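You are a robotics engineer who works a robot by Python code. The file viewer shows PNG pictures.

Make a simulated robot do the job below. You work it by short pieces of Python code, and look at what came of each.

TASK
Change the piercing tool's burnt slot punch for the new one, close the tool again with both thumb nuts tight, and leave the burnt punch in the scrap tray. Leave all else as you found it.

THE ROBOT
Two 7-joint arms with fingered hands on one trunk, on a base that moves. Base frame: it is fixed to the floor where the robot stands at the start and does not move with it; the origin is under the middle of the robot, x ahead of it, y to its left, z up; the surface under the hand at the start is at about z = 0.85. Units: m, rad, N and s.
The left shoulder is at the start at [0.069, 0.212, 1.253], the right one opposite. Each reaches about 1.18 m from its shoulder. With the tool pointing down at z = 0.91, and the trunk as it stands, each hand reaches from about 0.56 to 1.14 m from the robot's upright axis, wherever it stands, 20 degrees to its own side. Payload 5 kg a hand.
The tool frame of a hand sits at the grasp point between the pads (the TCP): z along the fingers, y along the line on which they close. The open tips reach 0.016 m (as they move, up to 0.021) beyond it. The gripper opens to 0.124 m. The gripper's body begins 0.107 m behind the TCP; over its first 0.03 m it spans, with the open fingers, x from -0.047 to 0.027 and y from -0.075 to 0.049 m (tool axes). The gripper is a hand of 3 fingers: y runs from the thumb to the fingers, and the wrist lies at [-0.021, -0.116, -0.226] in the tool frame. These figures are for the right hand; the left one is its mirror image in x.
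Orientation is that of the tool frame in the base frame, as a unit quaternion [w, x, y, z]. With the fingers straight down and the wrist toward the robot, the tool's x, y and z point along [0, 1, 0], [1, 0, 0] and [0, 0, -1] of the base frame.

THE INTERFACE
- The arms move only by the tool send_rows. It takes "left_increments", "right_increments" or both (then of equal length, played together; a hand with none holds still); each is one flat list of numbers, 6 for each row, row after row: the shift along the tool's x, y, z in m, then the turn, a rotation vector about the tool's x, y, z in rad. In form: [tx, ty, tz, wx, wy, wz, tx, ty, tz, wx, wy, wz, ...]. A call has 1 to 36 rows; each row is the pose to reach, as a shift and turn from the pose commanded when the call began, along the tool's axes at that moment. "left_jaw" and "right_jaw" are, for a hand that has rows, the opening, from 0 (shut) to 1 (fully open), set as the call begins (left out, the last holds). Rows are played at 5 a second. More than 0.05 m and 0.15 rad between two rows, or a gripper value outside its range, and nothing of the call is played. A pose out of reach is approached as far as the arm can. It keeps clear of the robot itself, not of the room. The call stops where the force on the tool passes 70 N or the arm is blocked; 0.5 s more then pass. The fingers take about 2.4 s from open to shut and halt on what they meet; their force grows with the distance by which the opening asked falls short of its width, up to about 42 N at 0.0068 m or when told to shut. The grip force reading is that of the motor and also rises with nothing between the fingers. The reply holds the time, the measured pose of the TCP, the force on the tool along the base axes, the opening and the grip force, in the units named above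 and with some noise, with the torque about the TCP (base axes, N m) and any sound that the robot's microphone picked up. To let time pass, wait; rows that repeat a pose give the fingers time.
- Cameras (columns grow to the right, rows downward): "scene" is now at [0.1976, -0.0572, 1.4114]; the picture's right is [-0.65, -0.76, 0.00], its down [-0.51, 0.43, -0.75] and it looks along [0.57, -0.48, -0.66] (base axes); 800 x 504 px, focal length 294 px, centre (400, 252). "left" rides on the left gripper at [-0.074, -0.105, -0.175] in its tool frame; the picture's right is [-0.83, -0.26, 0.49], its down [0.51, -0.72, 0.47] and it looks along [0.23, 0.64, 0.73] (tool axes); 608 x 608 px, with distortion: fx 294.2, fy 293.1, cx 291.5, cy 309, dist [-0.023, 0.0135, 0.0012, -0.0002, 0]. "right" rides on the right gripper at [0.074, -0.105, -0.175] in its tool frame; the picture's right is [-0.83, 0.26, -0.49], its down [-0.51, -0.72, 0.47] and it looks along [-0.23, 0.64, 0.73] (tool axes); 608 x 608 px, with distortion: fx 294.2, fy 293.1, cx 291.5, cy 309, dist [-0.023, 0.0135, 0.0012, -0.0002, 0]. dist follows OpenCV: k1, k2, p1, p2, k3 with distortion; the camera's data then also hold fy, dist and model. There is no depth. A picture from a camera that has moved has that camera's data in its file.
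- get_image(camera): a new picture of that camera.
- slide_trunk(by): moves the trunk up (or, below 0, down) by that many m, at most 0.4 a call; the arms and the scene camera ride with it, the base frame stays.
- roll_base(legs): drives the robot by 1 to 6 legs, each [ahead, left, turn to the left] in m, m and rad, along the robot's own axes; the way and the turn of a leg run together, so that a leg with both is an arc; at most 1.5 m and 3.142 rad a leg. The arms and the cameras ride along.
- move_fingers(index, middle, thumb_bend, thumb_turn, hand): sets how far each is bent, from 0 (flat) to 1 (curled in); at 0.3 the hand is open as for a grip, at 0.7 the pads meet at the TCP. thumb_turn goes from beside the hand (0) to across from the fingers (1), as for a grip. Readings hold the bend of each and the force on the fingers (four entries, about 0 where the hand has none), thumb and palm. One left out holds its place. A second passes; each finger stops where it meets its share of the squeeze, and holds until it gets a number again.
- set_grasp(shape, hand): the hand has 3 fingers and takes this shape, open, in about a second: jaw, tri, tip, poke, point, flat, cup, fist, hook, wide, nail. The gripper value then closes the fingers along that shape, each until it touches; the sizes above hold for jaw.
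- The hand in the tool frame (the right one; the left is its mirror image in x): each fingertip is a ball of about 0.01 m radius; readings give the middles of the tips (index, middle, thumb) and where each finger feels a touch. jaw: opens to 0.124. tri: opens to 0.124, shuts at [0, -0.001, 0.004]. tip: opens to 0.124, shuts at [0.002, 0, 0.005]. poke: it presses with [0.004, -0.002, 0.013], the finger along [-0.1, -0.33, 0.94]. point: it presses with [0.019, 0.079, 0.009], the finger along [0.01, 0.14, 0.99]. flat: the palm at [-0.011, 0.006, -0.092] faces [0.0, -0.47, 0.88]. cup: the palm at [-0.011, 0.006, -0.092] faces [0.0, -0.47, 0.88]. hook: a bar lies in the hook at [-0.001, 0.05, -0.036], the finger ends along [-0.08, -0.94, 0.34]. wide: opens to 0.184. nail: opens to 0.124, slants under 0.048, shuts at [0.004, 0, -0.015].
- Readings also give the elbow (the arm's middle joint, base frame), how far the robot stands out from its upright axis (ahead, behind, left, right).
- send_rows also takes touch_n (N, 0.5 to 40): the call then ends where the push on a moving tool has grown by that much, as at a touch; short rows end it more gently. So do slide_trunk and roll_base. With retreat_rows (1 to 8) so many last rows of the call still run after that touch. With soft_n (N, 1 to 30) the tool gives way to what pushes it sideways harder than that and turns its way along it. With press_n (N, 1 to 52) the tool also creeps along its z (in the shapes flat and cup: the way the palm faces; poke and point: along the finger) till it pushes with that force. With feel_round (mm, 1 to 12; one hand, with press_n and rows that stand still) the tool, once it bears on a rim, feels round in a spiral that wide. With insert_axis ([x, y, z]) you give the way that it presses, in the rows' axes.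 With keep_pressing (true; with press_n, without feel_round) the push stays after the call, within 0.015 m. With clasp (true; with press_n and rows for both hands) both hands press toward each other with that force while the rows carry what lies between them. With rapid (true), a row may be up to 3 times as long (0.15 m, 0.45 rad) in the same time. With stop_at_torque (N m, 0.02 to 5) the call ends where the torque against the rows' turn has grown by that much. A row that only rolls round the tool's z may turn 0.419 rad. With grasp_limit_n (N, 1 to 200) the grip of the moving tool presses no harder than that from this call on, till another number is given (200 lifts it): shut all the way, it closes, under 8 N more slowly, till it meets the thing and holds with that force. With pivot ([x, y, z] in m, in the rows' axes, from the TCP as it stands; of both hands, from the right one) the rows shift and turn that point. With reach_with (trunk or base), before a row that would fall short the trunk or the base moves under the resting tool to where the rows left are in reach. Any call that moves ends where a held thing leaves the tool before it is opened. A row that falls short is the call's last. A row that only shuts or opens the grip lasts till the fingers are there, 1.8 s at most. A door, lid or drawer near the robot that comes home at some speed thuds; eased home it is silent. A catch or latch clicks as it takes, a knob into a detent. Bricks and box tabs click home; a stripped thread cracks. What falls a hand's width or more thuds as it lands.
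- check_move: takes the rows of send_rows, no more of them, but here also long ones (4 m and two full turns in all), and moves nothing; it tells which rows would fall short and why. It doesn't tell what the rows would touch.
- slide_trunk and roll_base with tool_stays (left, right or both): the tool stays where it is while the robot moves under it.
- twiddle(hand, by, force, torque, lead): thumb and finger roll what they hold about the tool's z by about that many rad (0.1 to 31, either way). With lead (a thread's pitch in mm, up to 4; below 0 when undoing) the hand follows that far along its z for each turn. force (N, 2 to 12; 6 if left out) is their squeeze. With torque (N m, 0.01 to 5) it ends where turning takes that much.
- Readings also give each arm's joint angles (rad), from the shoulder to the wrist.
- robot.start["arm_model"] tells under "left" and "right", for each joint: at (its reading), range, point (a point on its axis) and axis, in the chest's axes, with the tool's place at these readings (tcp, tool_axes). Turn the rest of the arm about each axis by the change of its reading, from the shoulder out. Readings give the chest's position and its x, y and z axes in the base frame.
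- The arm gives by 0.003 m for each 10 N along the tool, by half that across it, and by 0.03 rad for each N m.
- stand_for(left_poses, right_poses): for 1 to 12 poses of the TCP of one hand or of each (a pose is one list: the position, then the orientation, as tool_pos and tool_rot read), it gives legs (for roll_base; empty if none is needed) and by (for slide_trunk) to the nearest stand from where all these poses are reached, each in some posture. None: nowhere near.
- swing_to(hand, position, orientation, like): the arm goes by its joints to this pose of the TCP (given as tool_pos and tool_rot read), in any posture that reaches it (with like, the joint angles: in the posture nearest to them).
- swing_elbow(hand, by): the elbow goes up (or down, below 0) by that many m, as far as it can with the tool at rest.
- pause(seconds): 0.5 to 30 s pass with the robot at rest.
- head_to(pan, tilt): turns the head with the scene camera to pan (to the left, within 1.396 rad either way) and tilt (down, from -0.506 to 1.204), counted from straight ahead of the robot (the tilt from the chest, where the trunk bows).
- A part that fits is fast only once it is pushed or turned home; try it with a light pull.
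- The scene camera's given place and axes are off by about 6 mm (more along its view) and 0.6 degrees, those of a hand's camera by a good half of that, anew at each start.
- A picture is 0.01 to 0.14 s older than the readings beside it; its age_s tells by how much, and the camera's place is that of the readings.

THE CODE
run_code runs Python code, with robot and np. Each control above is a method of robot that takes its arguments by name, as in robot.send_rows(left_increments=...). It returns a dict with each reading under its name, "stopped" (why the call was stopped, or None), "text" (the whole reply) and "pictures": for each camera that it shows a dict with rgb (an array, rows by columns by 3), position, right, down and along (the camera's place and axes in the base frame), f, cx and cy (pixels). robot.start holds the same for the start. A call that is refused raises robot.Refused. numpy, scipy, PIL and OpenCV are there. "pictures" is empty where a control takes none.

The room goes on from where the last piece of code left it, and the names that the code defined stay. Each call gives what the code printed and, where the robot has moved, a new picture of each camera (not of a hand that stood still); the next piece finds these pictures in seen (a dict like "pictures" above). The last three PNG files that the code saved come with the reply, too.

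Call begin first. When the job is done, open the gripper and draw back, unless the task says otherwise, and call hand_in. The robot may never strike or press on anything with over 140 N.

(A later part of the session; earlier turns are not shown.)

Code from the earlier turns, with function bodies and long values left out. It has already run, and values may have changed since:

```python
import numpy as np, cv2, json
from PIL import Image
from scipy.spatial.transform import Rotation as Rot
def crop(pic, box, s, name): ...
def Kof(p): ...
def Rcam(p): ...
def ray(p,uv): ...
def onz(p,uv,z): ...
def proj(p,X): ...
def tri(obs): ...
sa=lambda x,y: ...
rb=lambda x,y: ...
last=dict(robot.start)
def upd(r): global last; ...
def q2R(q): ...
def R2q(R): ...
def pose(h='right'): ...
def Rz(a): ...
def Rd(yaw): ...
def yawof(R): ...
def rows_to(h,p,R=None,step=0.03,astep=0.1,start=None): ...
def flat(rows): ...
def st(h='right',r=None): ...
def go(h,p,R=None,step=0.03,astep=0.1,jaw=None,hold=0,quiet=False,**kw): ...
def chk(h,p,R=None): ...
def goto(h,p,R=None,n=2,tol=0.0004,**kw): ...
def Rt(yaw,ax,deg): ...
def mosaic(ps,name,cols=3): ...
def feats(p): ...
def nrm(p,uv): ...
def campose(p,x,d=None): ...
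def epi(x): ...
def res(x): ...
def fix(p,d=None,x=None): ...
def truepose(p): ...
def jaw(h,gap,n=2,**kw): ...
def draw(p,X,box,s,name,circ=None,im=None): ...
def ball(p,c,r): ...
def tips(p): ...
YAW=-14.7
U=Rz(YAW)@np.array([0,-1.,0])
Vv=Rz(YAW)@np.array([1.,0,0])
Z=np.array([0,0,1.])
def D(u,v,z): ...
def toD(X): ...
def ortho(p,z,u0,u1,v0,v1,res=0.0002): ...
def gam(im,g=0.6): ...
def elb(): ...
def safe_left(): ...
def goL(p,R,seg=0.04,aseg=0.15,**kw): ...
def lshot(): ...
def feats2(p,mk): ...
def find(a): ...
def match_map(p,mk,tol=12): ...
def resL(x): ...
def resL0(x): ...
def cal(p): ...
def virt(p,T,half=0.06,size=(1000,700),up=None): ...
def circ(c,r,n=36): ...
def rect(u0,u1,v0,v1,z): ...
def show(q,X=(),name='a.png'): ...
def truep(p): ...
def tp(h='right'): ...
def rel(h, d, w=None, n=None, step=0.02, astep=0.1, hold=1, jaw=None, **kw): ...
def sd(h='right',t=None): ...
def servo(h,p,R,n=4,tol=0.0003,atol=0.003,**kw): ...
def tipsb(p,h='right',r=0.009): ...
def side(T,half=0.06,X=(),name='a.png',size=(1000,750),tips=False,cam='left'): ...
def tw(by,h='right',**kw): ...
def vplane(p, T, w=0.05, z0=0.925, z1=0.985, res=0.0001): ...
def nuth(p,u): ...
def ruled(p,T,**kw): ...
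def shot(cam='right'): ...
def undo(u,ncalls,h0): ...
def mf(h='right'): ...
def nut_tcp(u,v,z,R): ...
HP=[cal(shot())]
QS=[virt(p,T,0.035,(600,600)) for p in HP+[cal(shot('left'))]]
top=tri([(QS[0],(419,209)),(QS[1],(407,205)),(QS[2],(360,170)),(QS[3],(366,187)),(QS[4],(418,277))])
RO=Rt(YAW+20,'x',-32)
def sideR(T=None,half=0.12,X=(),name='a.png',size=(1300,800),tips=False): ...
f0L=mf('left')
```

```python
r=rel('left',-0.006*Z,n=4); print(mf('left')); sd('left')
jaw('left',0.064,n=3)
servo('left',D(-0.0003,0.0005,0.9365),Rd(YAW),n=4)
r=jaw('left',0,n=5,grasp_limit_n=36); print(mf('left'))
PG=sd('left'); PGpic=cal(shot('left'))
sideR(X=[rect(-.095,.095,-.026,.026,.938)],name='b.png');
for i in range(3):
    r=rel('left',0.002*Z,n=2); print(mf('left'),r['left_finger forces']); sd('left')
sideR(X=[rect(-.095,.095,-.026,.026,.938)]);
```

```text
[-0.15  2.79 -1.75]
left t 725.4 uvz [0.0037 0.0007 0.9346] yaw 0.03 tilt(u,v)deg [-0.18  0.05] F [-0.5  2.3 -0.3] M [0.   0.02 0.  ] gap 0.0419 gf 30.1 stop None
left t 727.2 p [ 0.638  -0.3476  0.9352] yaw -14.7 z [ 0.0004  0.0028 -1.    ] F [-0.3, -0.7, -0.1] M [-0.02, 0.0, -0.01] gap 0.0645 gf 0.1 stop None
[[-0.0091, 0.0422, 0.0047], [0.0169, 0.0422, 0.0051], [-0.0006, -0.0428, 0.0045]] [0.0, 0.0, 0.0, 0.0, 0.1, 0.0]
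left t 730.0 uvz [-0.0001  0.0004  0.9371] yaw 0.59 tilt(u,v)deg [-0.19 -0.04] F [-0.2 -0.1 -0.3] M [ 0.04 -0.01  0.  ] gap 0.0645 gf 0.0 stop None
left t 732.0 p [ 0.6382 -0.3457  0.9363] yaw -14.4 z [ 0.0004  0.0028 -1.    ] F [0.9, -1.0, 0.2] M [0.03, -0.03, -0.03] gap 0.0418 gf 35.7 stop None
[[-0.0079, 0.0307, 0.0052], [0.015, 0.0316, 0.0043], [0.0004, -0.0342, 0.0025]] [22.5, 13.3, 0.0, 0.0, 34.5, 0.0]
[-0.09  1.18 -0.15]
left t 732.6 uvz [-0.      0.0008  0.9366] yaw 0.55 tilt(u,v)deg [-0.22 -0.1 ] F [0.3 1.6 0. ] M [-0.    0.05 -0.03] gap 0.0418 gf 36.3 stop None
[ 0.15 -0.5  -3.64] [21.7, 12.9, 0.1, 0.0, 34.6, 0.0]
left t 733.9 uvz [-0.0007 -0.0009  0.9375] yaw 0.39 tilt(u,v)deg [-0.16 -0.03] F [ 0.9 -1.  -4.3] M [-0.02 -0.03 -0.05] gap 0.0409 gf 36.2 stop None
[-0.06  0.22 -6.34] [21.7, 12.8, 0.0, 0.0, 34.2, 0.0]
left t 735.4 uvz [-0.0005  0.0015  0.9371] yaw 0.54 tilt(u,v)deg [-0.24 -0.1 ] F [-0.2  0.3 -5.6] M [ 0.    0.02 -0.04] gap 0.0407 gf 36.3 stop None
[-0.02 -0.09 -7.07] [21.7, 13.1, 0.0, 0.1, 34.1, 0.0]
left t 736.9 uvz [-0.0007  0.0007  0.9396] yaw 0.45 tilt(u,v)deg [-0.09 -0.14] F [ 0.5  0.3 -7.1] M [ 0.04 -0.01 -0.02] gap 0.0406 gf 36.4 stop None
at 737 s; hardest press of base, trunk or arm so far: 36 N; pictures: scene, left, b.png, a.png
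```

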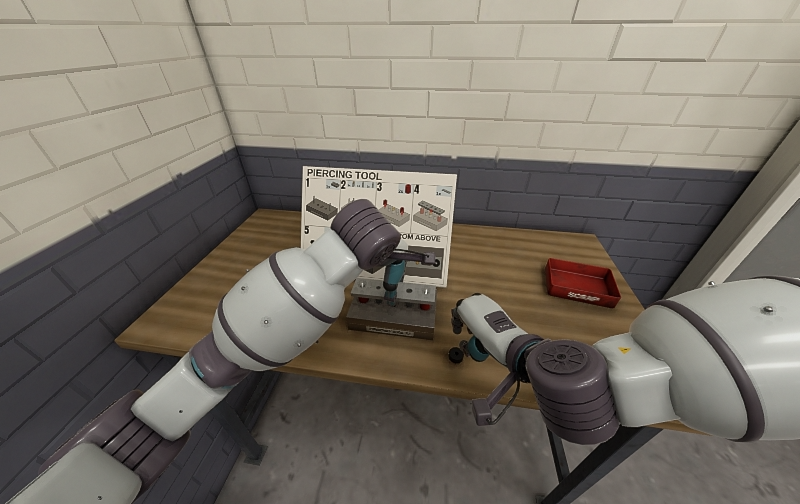

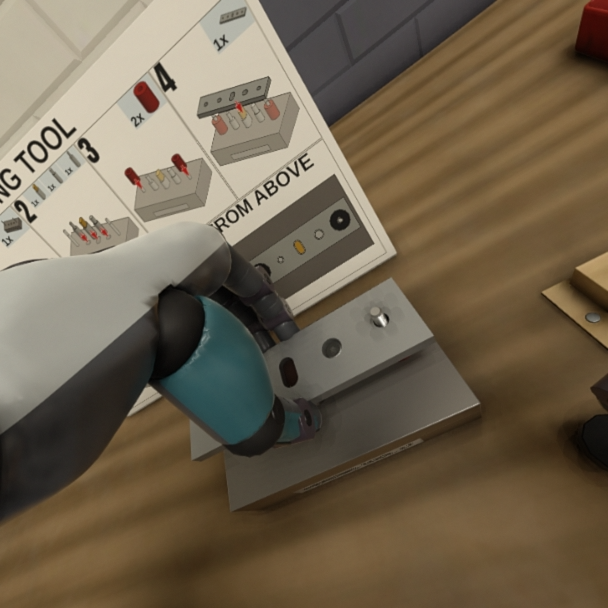

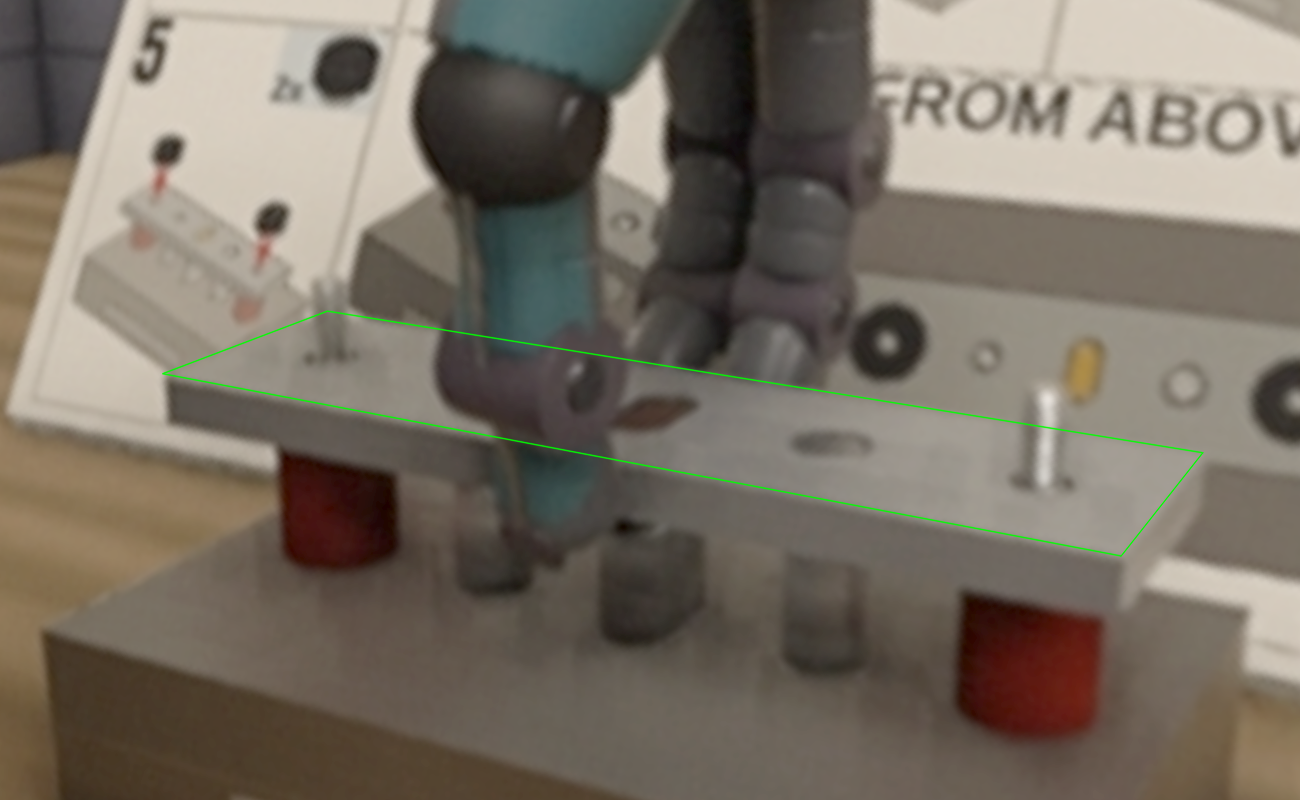

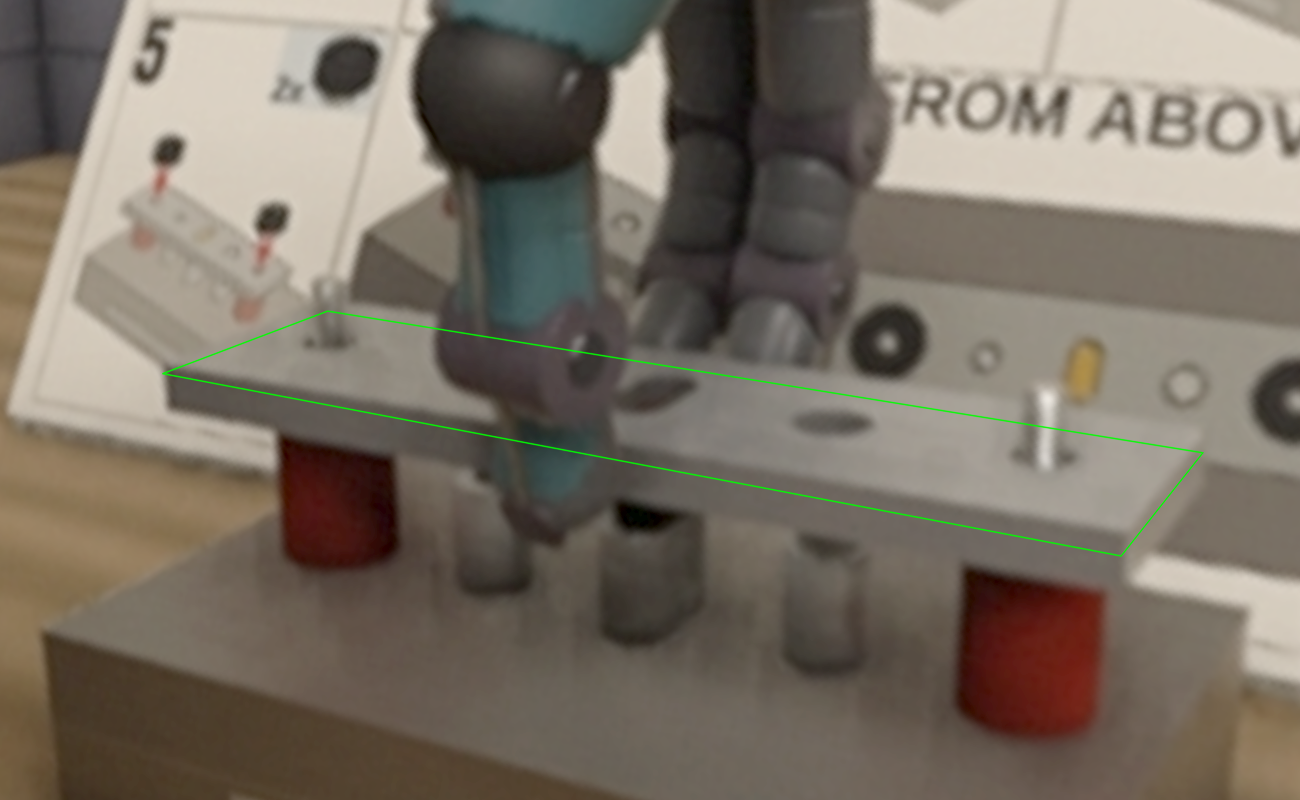

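```python
ims=[]; UPLOG=[]
for i in range(9):
    f=mf('left')
    if f[2]<-12: print('heavy',f); break
    lat=np.clip(f[:2]*0.00015,-0.0005,0.0005)*(abs(f[:2])>0.8)
    r=rel('left',lat[0]*U+lat[1]*Vv+0.004*Z,n=3); print(f,r['left_finger forces']); UPLOG.append(sd('left'))
    if r['stopped']: break
    if i in (2,5): ims.append(virt(cal(shot('right')),D(0,0,0.94),0.12,(1000,500))['rgb'])
ims.append(virt(cal(shot('right')),D(0,0,0.94),0.12,(1000,500))['rgb'])
Image.fromarray(np.vstack(ims)).save('a.png')
```

```text
[ 0.29  0.27 -7.12] [21.6, 12.9, 0.0, 0.1, 34.1, 0.1]
left t 738.4 uvz [-0.0011  0.0003  0.9429] yaw 0.39 tilt(u,v)deg [-0.08 -0.14] F [ 0.6  0.7 -7.7] M [ 0.   -0.01  0.03] gap 0.0406 gf 36.0 stop None
[-0.25  0.31 -7.21] [21.4, 13.0, 0.0, 0.1, 34.0, 0.0]
left t 740.0 uvz [0.0001 0.0002 0.9503] yaw 0.50 tilt(u,v)deg [-0.19 -0.08] F [ 0.   0.2 -6.7] M [-0.    0.01 -0.05] gap 0.0406 gf 36.2 stop None
[ 0.2   0.42 -7.17] [21.7, 12.7, 0.0, 0.1, 34.2, 0.0]
left t 741.4 uvz [-0.0021  0.0001  0.9538] yaw 0.42 tilt(u,v)deg [-0.21 -0.09] F [-0.1  0.1 -7.1] M [ 0.03 -0.01 -0.02] gap 0.0407 gf 35.8 stop None
[-0.04 -0.12 -6.96] [21.5, 12.7, 0.0, 0.1, 34.2, 0.0]
left t 742.9 uvz [-0.0023  0.0001  0.9586] yaw 0.54 tilt(u,v)deg [-0.2  -0.04] F [-0.5 -0.3 -8. ] M [ 0.03 -0.    0.01] gap 0.0407 gf 36.0 stop None
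[ 0.17 -0.08 -7.34] [21.8, 12.3, 0.0, 0.1, 34.3, 0.0]
left t 744.6 uvz [-0.0022  0.0023  0.9627] yaw 0.49 tilt(u,v)deg [-0.16 -0.05] F [ 0.1 -0.4 -7.8] M [0.05 0.02 0.02] gap 0.0405 gf 36.1 stop None
[-0.49  0.38 -7.2 ] [22.0, 13.1, 0.1, 0.0, 35.3, 0.0]
left t 746.3 uvz [-0.0014  0.0009  0.9665] yaw 0.49 tilt(u,v)deg [-0.14 -0.02] F [-0.3  0.  -7.8] M [-0.01 -0.    0.  ] gap 0.0404 gf 35.8 stop None
[-0.17 -0.16 -7.01] [22.1, 13.1, 0.0, 0.1, 35.3, 0.0]
left t 747.8 uvz [ 0.0001 -0.0002  0.9704] yaw 0.57 tilt(u,v)deg [-0.17 -0.04] F [ 0.1 -0.2 -7.3] M [ 0.    0.02 -0.01] gap 0.0403 gf 36.5 stop None
[ 0.18  0.07 -7.02] [21.3, 14.1, 0.0, 0.1, 35.2, 0.0]
left t 749.4 uvz [0.0001 0.0006 0.9744] yaw 0.44 tilt(u,v)deg [-0.2  -0.02] F [ 0.   1.  -7.1] M [-0.02 -0.01  0.02] gap 0.0401 gf 35.7 stop None
[ 0.21  0.23 -7.28] [22.1, 11.8, 0.1, 0.0, 33.8, 0.0]
left t 750.8 uvz [-0.0009 -0.0003  0.9773] yaw 0.49 tilt(u,v)deg [-0.21 -0.12] F [-0.3  0.1 -7.1] M [ 0.02 -0.05 -0.01] gap 0.0401 gf 36.3 stop None
at 751 s; hardest press of base, trunk or arm so far: 36 N; pictures: scene, left, a.png
```

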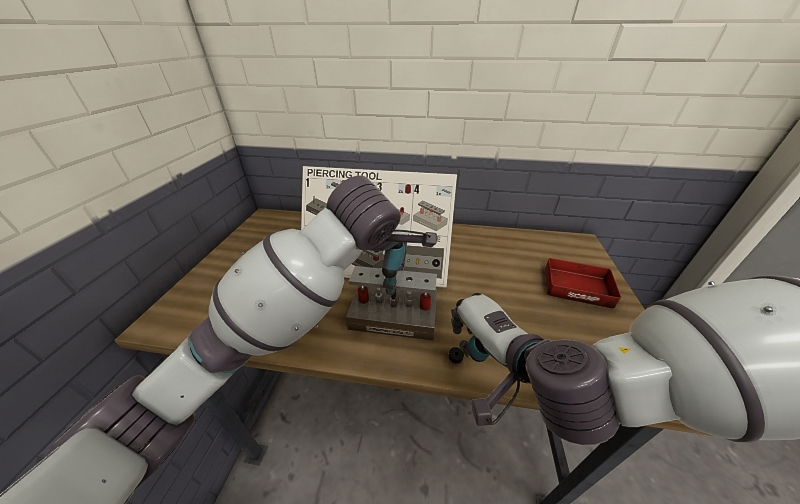

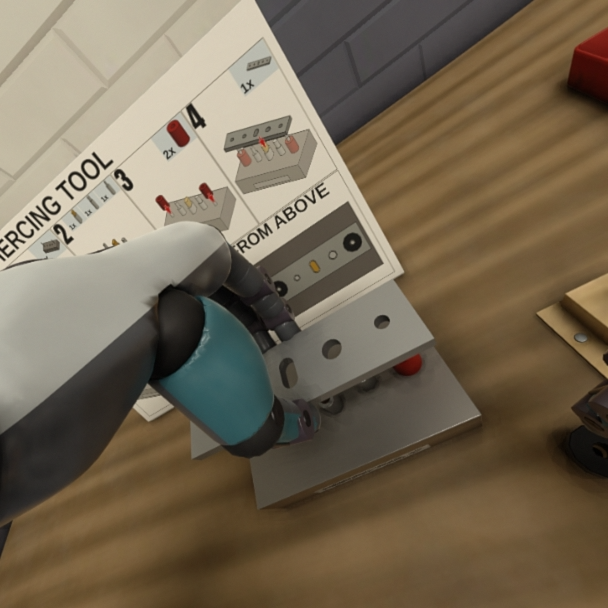

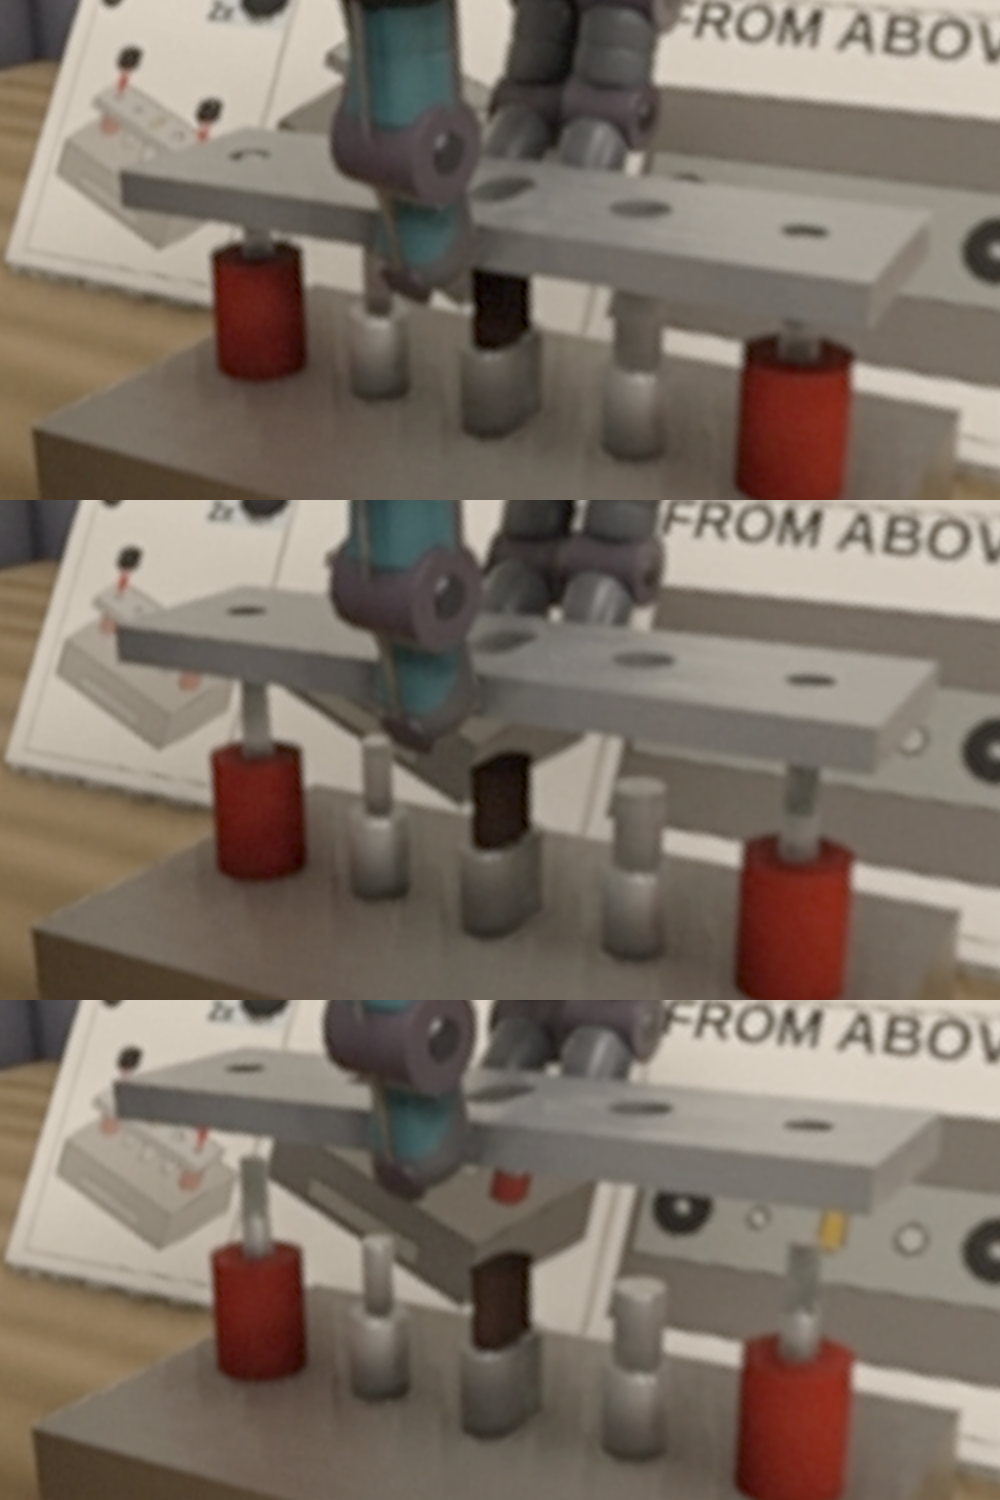

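```python
PLfree=cal(shot('left')); PLfreeT=tp('left'); RV0=cal(shot('right'))
def goLs(p,R,seg=0.05,aseg=0.2):
    p0,Ra=pose('left'); w=Rot.from_matrix(Ra.T@R).as_rotvec()
    n=int(max(1,np.ceil(np.linalg.norm(p-p0)/seg),np.ceil(np.linalg.norm(w)/aseg)))
    for i in range(n):
        f=(i+1)/n
        r=go('left',p0+(p-p0)*f,Ra@Rot.from_rotvec(w*f).as_matrix(),step=0.01,astep=0.04,quiet=True)
        if r['stopped'] or not safe_left():
            print('HALT'); st('left'); elb(); raise RuntimeError('left halted')
    sd('left'); print('L elbow',toD(last['left_elbow']),last['left_joint angles'])
goLs(D(0,0,1.0),Rd(YAW))
goLs(D(-0.225,-0.01,1.0),Rd(YAW-40))
goLs(D(-0.225,-0.01,0.885),Rd(YAW-40))
RV1=cal(shot('right'))
side(D(0,0,0.92),0.1,size=(1300,800));
```

```text
left t 751.9 uvz [-0.0018 -0.0025  1.0006] yaw -0.12 tilt(u,v)deg [-0.25 -0.09] F [ 0.   0.  -7.3] M [-0.03 -0.04  0.01] gap 0.0401 gf 36.4 stop None
L elbow [-0.3068 -0.3559  0.9891] [1.354, 0.323, -0.829, 1.941, 0.529, -1.745, 0.744]
left t 759.5 uvz [-0.2228 -0.0076  1.0009] yaw -40.05 tilt(u,v)deg [0.11 0.02] F [-0.1 -0.4 -6.2] M [-0.01 -0.   -0.01] gap 0.0401 gf 35.8 stop None
L elbow [-0.4388 -0.459   1.0247] [1.316, 0.667, -0.588, 1.738, 1.227, -1.457, -0.257]
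left t 763.6 uvz [-0.2263 -0.0089  0.8858] yaw -39.96 tilt(u,v)deg [-0.31 -0.38] F [ 0.5  0.3 -6.9] M [0.02 0.01 0.02] gap 0.0401 gf 35.9 stop None
L elbow [-0.4307 -0.4924  0.9813] [1.173, 0.663, -0.62, 1.689, 1.157, -1.314, -0.346]
at 764 s; hardest press of base, trunk or arm so far: 36 N; pictures: scene, left, a.png
```

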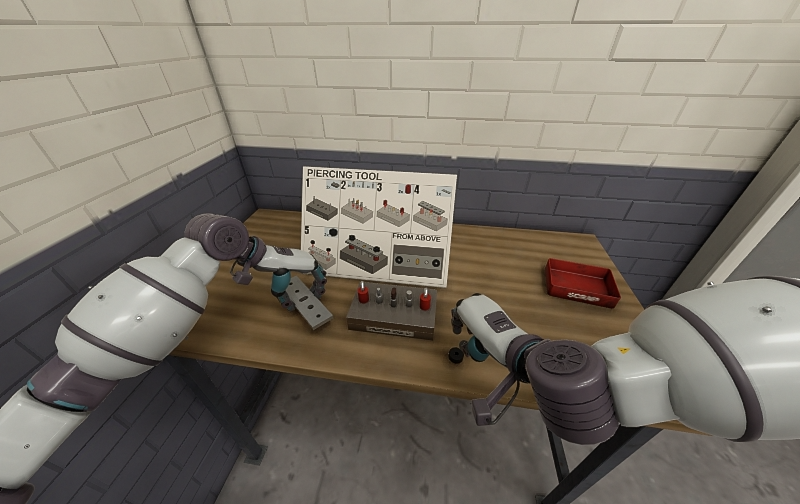

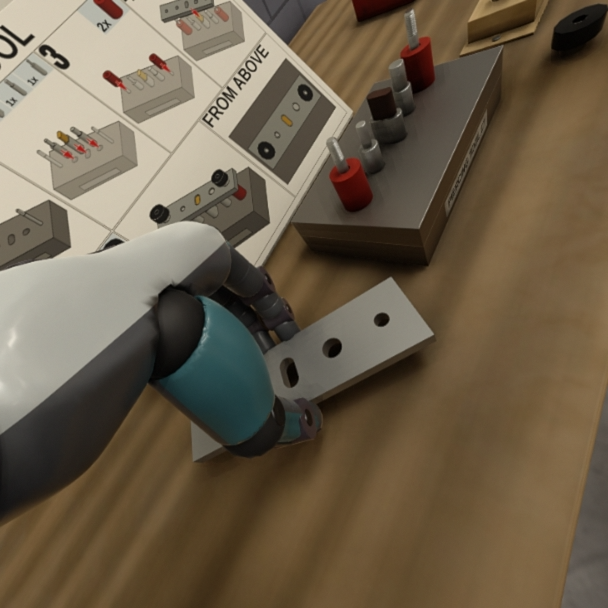

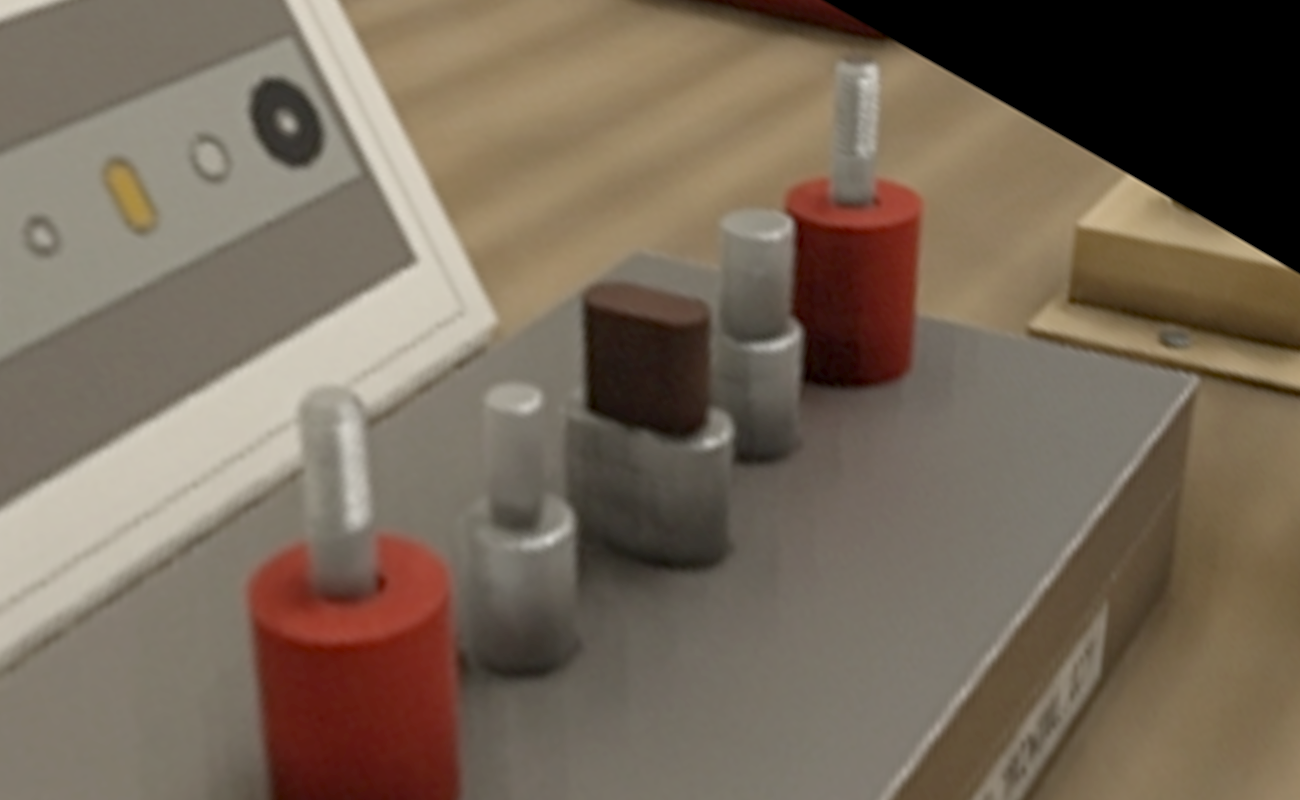

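```python
RP=Rd(YAW-2.8)
def pinch_tcp(u,v,z,R): return D(u,v,z)-R@np.array([0.001,-0.0007,0.004])
go('right',D(0.14,-0.08,1.0),Rd(YAW+10),jaw=0.040/0.124,quiet=True); elb()
c=chk('right',D(0.05,0,1.0),RP)
go('right',D(0.05,0,1.0),RP,hold=1); elb(); DV=[cal(shot())]
c=chk('right',pinch_tcp(0,0,0.927,RP),RP)
Image.fromarray(gam(np.vstack([ortho(DV[0],z,-0.1,0.1,-0.03,0.03,0.00015) for z in (0.9375,0.917,0.896)]),0.6)).save('a.png')
```

```text
elbows (u,v,z): L [-0.4314 -0.4922  0.9808] R [ 0.591  -0.2136  1.3928] qL [1.182, 0.67, -0.628, 1.693, 1.164, -1.309, -0.34] qR [-0.611, 2.25, 0.915, 2.349, 0.935, -1.176, 1.698]
every row is in reach
right fingertips at the last pose, as now bent (base frame): [[0.654, -0.401, 0.997], [0.617, -0.404, 1.058], [0.595, -0.383, 0.999]]
right t 767.0 p [ 0.6232 -0.3912  1.0026] yaw -17.4 z [ 0.0068 -0.0025 -1.    ] F [-0.3, -0.5, 0.3] M [0.02, -0.03, 0.0] gap 0.0403 gf 0.0 stop None
elbows (u,v,z): L [-0.4314 -0.4922  0.9808] R [ 0.4771 -0.1532  1.3906] qL [1.18, 0.67, -0.628, 1.693, 1.162, -1.307, -0.342] qR [-0.737, 2.505, 1.054, 2.072, 1.038, -1.299, 1.854]
every row is in reach
right fingertips at the last pose, as now bent (base frame): [[0.669, -0.355, 0.926], [0.632, -0.359, 0.987], [0.61, -0.338, 0.928]]
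at 767 s; hardest press of base, trunk or arm so far: 36 N; pictures: scene, right, a.png
```

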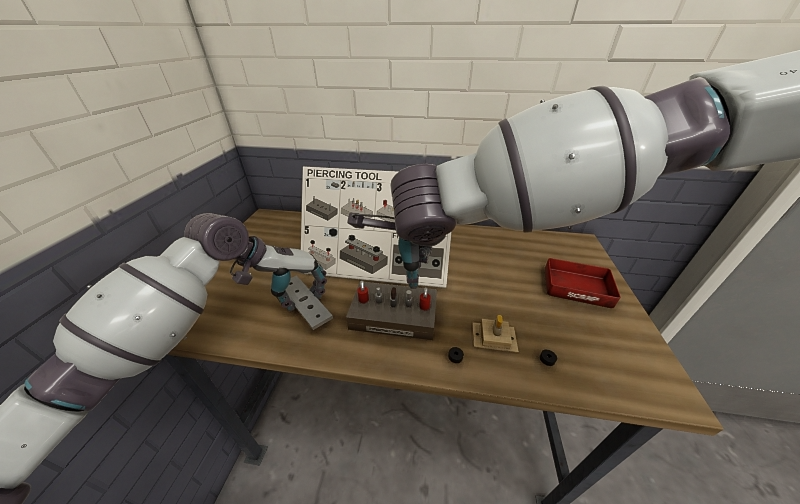

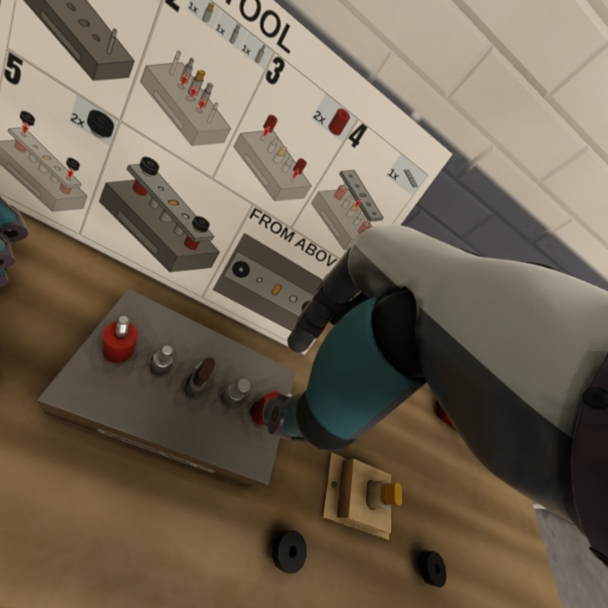

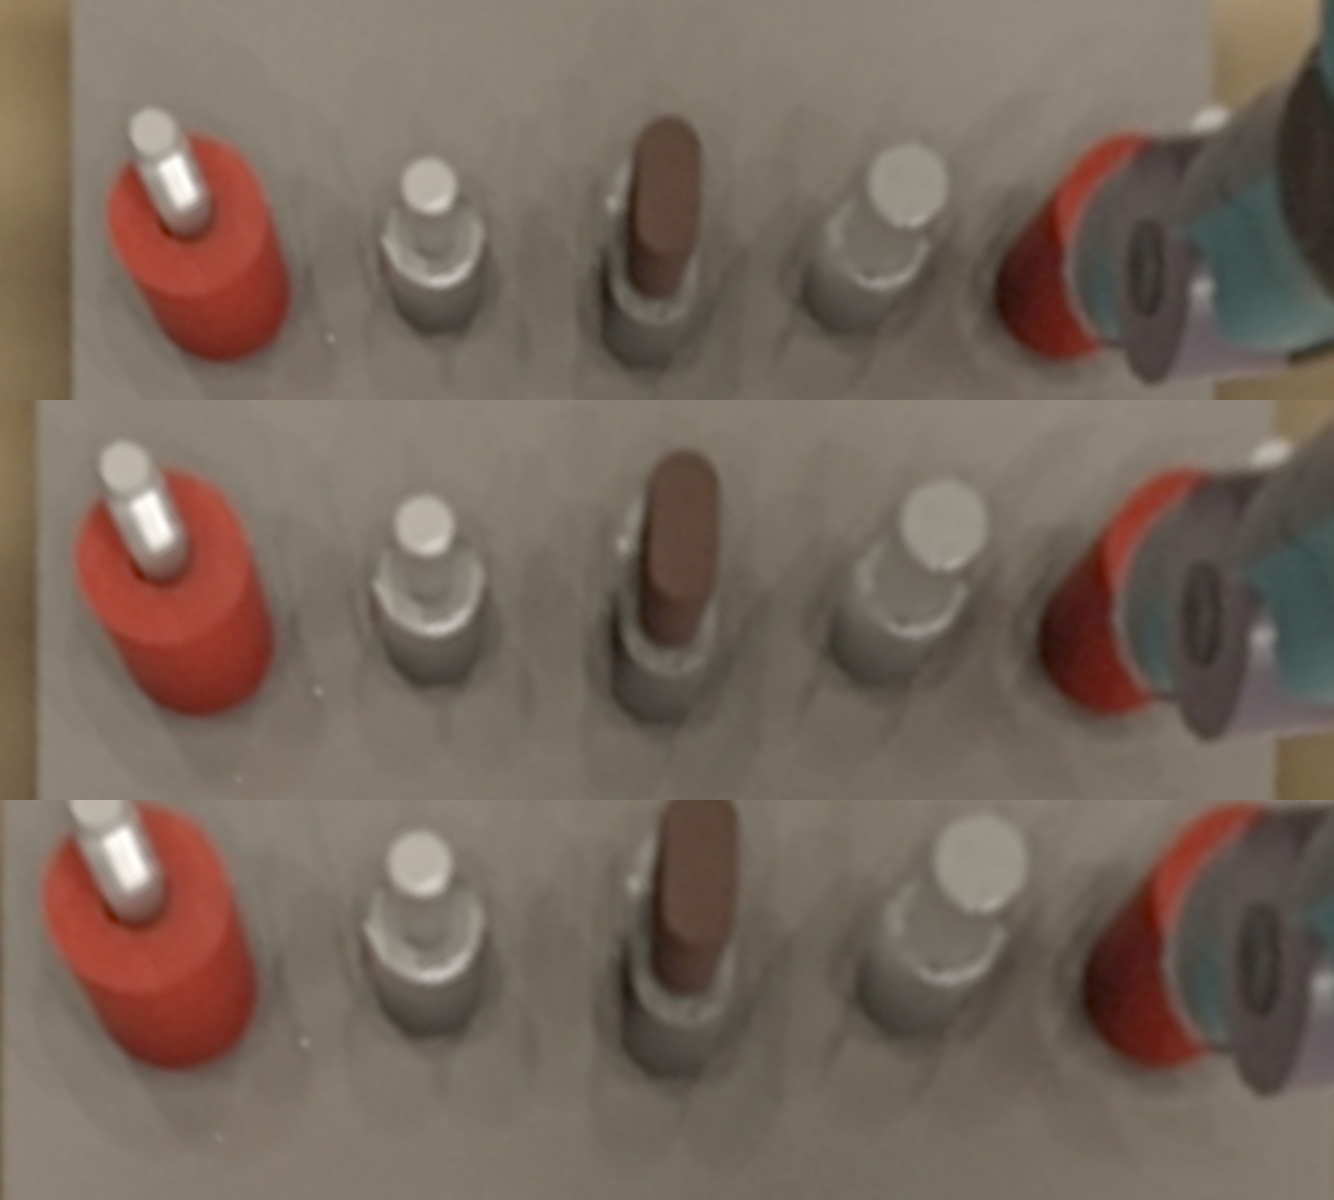

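```python
servo('right',pinch_tcp(0,0,0.96,RP),RP,n=3,tol=0.0005)
servo('right',pinch_tcp(0,0,0.927,RP),RP,n=4); elb()
def obround(u,v,z,w,l,n=10):
    r=w/2; c=l/2-r; t=np.linspace(0,np.pi,n)
    pts=[(r*np.cos(a),c+r*np.sin(a)) for a in t]+[(-r*np.cos(a),-c-r*np.sin(a)) for a in t]
    return np.array([D(u+a,v+b,z) for a,b in pts])
side(D(0,0,0.925),0.05,X=[obround(0,0,0.9375,0.010,0.022),obround(0,0,0.917,0.014,0.028),obround(0,0,0.896,0.014,0.028)],tips=True)
p=cal(shot()); draw(p,[obround(0,0,0.9375,0.010,0.022)]+tipsb(p),(220,310,360,450),7,'b.png');
```

```text
right t 770.5 uvz [0.0027 0.0003 0.9633] yaw -3.17 tilt(u,v)deg [0.21 0.34] F [ 0.3 -0.3 -0.2] M [ 0.03 -0.02  0.01] gap 0.0403 gf 0.0 stop None
right t 773.6 uvz [0.0006 0.0008 0.9321] yaw -2.71 tilt(u,v)deg [-0.06 -0.01] F [ 0.3 -0.4  0.1] M [-0.03 -0.01  0.02] gap 0.0403 gf 0.1 stop None
elbows (u,v,z): L [-0.4322 -0.4918  0.9871] R [ 0.4451 -0.1203  1.2762] qL [1.178, 0.67, -0.63, 1.691, 1.164, -1.306, -0.342] qR [-1.04, 2.559, 1.262, 1.974, 0.878, -1.424, 1.827]
at 774 s; hardest press of base, trunk or arm so far: 36 N; pictures: scene, right, a.png, b.png
```

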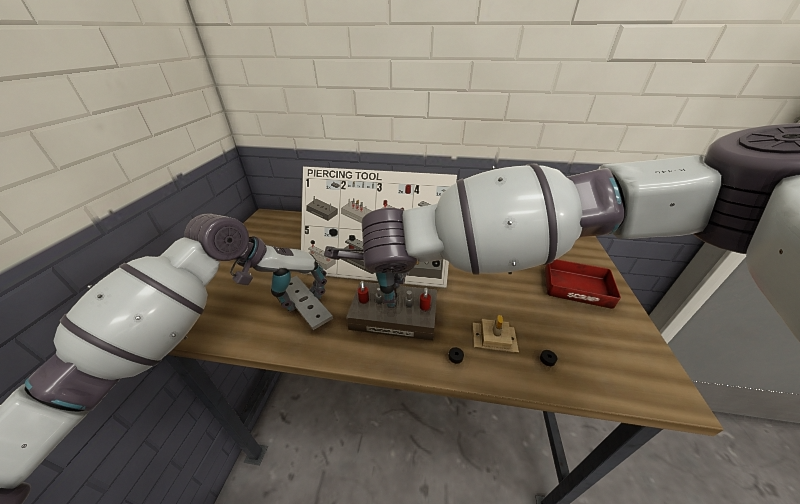

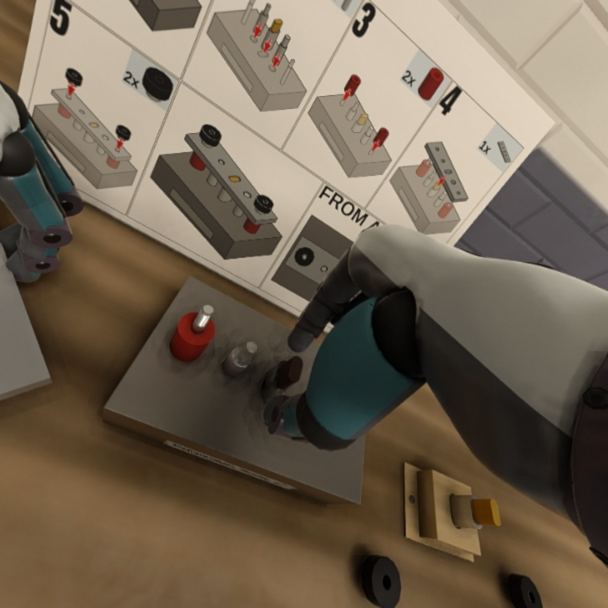

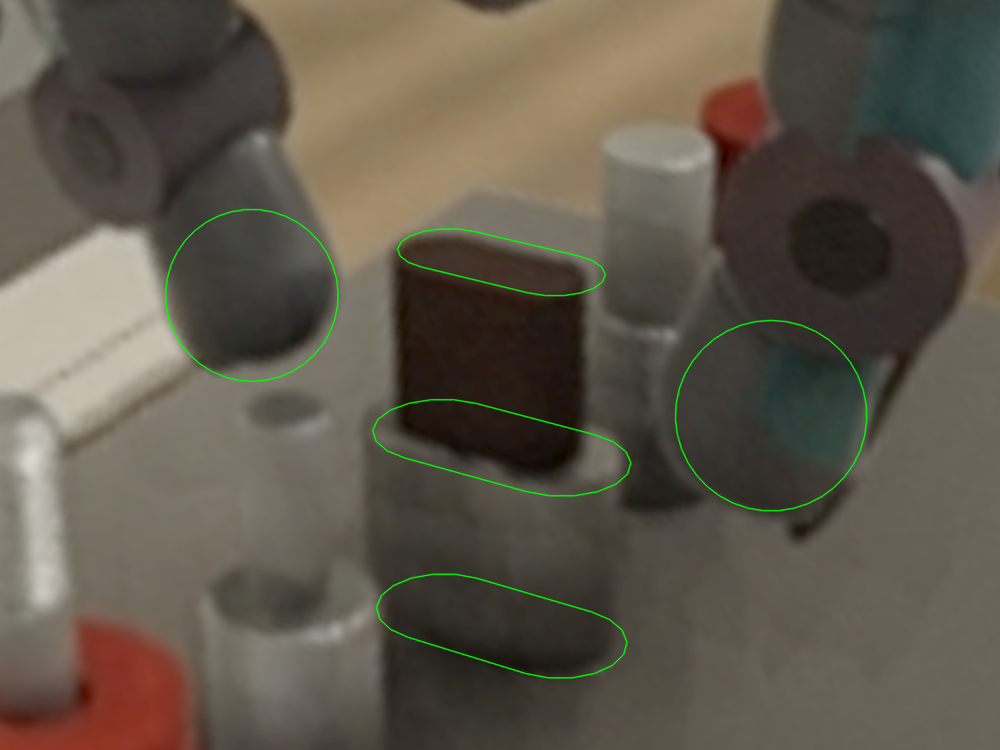

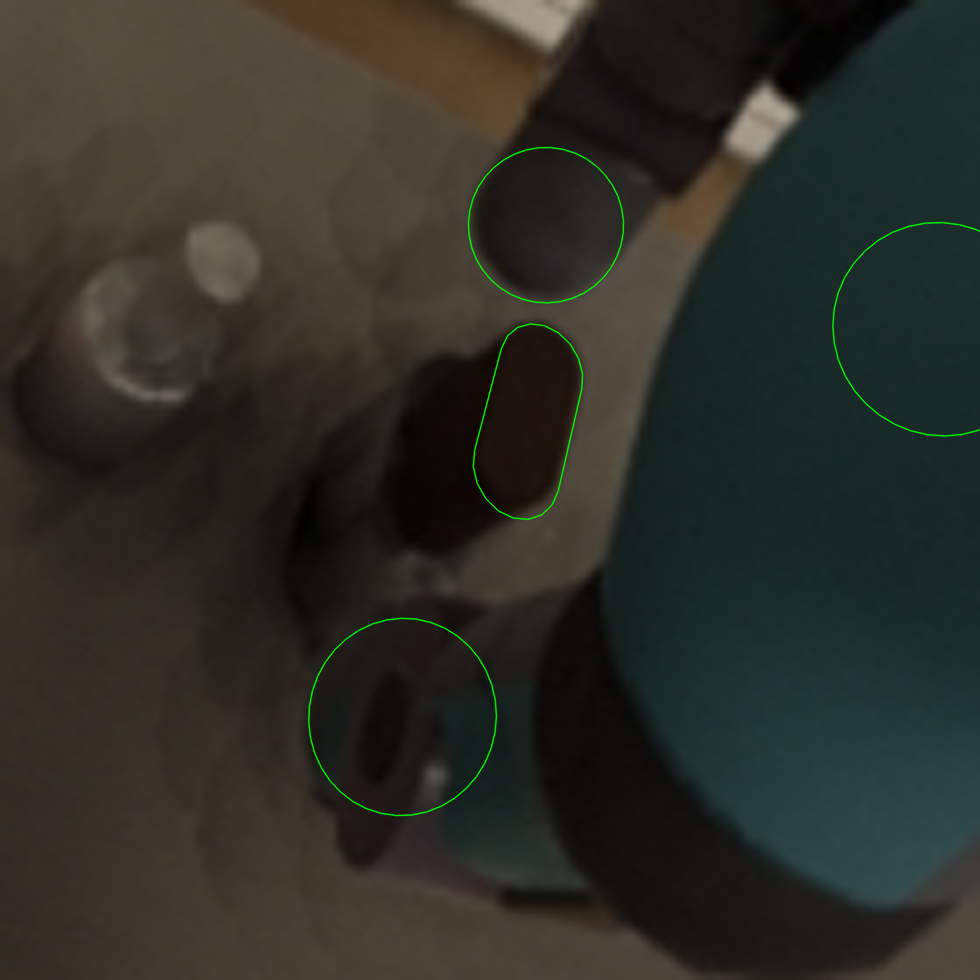

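```python
f0=mf(); print(f0)
r=jaw('right',0,n=5,grasp_limit_n=12); print(mf())
BG=sd(); BGpic=cal(shot())
for i in range(11):
    f=mf()
    if f[2]<-8: print('heavy',f); break
    lat=np.clip(f[:2]*0.0002,-0.0005,0.0005)*(abs(f[:2])>0.6)
    r=rel('right',lat[0]*U+lat[1]*Vv+(0.0015 if i<3 else 0.003)*Z,n=2); print(f,r['right_finger forces']); sd()
    if r['stopped']: break
side(D(0,0,0.925),0.06,X=[obround(0,0,0.896,0.014,0.028)],size=(1000,900))
p=cal(shot()); draw(p,[],(220,310,360,450),7,'b.png');
```

```text
[ 0.03  0.05 -0.14]
right t 776.8 p [ 0.6382 -0.3446  0.9314] yaw -17.4 z [ 0.0004  0.0028 -1.    ] F [0.1, -0.4, 1.2] M [0.02, 0.03, 0.0] gap 0.0176 gf 12.2 stop None
[[0.0023, 0.0171, 0.0047], [-0.0118, -0.0046, -0.0699], [0.0002, -0.0176, 0.0031]] [10.1, 0.0, 0.0, 0.0, 10.3, 0.0]
[-0.18  0.28 -0.31]
right t 777.4 uvz [0.0005 0.0008 0.9319] yaw -2.72 tilt(u,v)deg [-0.06 -0.04] F [-0.6 -0.7  0.8] M [-0.01 -0.   -0.02] gap 0.0176 gf 11.7 stop None
[ 0.11 -0.27 -0.12] [10.7, 0.1, 0.0, 0.0, 10.5, 0.0]
right t 778.7 uvz [-0.0013  0.0004  0.9323] yaw -2.76 tilt(u,v)deg [-0.14 -0.04] F [-0.1  0.5 -1.2] M [ 0.01 -0.01 -0.01] gap 0.0178 gf 11.6 stop None
[-0.37  0.37 -0.54] [10.6, 0.0, 0.0, 0.0, 10.6, 0.1]
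right t 780.0 uvz [0.0002 0.0017 0.9351] yaw -2.75 tilt(u,v)deg [-0.13  0.06] F [ 0.1 -0.5 -1.7] M [-0.02 -0.01  0.  ] gap 0.0177 gf 11.7 stop None
[ 0.17 -0.24 -1.32] [10.1, 0.0, 0.0, 0.0, 9.8, 0.1]
right t 781.4 uvz [-0.0002  0.0005  0.9361] yaw -2.69 tilt(u,v)deg [-0.17 -0.01] F [ 0.   0.6 -1.3] M [-0.03 -0.01  0.03] gap 0.019 gf 11.6 stop None
[-0.   -0.35 -1.13] [10.0, 0.1, 0.0, 0.1, 9.9, 0.0]
right t 782.6 uvz [ 0.     -0.0004  0.938 ] yaw -2.76 tilt(u,v)deg [-0.14 -0.08] F [ 0.1  0.3 -0.4] M [-0.   -0.02  0.01] gap 0.019 gf 12.1 stop None
[-0.57  0.01 -1.38] [10.1, 0.1, 0.1, 0.0, 9.9, 0.0]
right t 784.1 uvz [0.0011 0.     0.9427] yaw -2.78 tilt(u,v)deg [-0.02 -0.03] F [-0.1  0.2 -2. ] M [0.01 0.   0.02] gap 0.019 gf 11.9 stop None
[ 0.24  0.12 -1.39] [10.0, 0.0, 0.0, 0.0, 9.9, 0.1]
right t 785.5 uvz [0.0011 0.0016 0.9465] yaw -2.65 tilt(u,v)deg [-0.02  0.04] F [ 0.3  0.7 -1.1] M [ 0.01  0.01 -0.01] gap 0.019 gf 12.2 stop None
[-0.05  0.05 -1.42] [10.0, 0.0, 0.0, 0.0, 10.1, 0.0]
right t 787.0 uvz [-0.0004  0.002   0.9479] yaw -2.74 tilt(u,v)deg [-0.14  0.05] F [ 0.6  0.9 -1.1] M [ 0.02 -0.03 -0.01] gap 0.019 gf 11.7 stop None
[ 0.03 -0.07 -1.37] [9.9, 0.0, 0.0, 0.1, 10.0, 0.1]
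right t 788.4 uvz [0.0011 0.0004 0.95  ] yaw -2.76 tilt(u,v)deg [-0.13 -0.04] F [ 1.2 -0.8 -1.5] M [-0.01 -0.01  0.02] gap 0.019 gf 12.2 stop None
[ 0.09  0.32 -1.49] [10.1, 0.0, 0.1, 0.0, 10.0, 0.1]
right t 789.9 uvz [0.0013 0.0011 0.9524] yaw -2.79 tilt(u,v)deg [-0.1  -0.01] F [-0.3 -0.1 -1.9] M [ 0.    0.   -0.01] gap 0.019 gf 11.4 stop None
[ 0.02  0.17 -1.49] [9.9, 0.0, 0.0, 0.0, 10.1, 0.0]
right t 791.2 uvz [0.0011 0.0001 0.9575] yaw -2.77 tilt(u,v)deg [-0.07  0.02] F [-0.2  0.3 -1.3] M [-0.01  0.01  0.01] gap 0.019 gf 12.1 stop None
[-0.4   0.32 -1.32] [10.1, 0.0, 0.1, 0.0, 10.0, 0.0]
right t 792.5 uvz [0.001  0.0005 0.9582] yaw -2.73 tilt(u,v)deg [-0.08 -0.14] F [-0.1  0.5 -1.3] M [ 0.01 -0.01  0.  ] gap 0.019 gf 11.5 stop None
at 793 s; hardest press of base, trunk or arm so far: 36 N; pictures: scene, right, a.png, b.png
```

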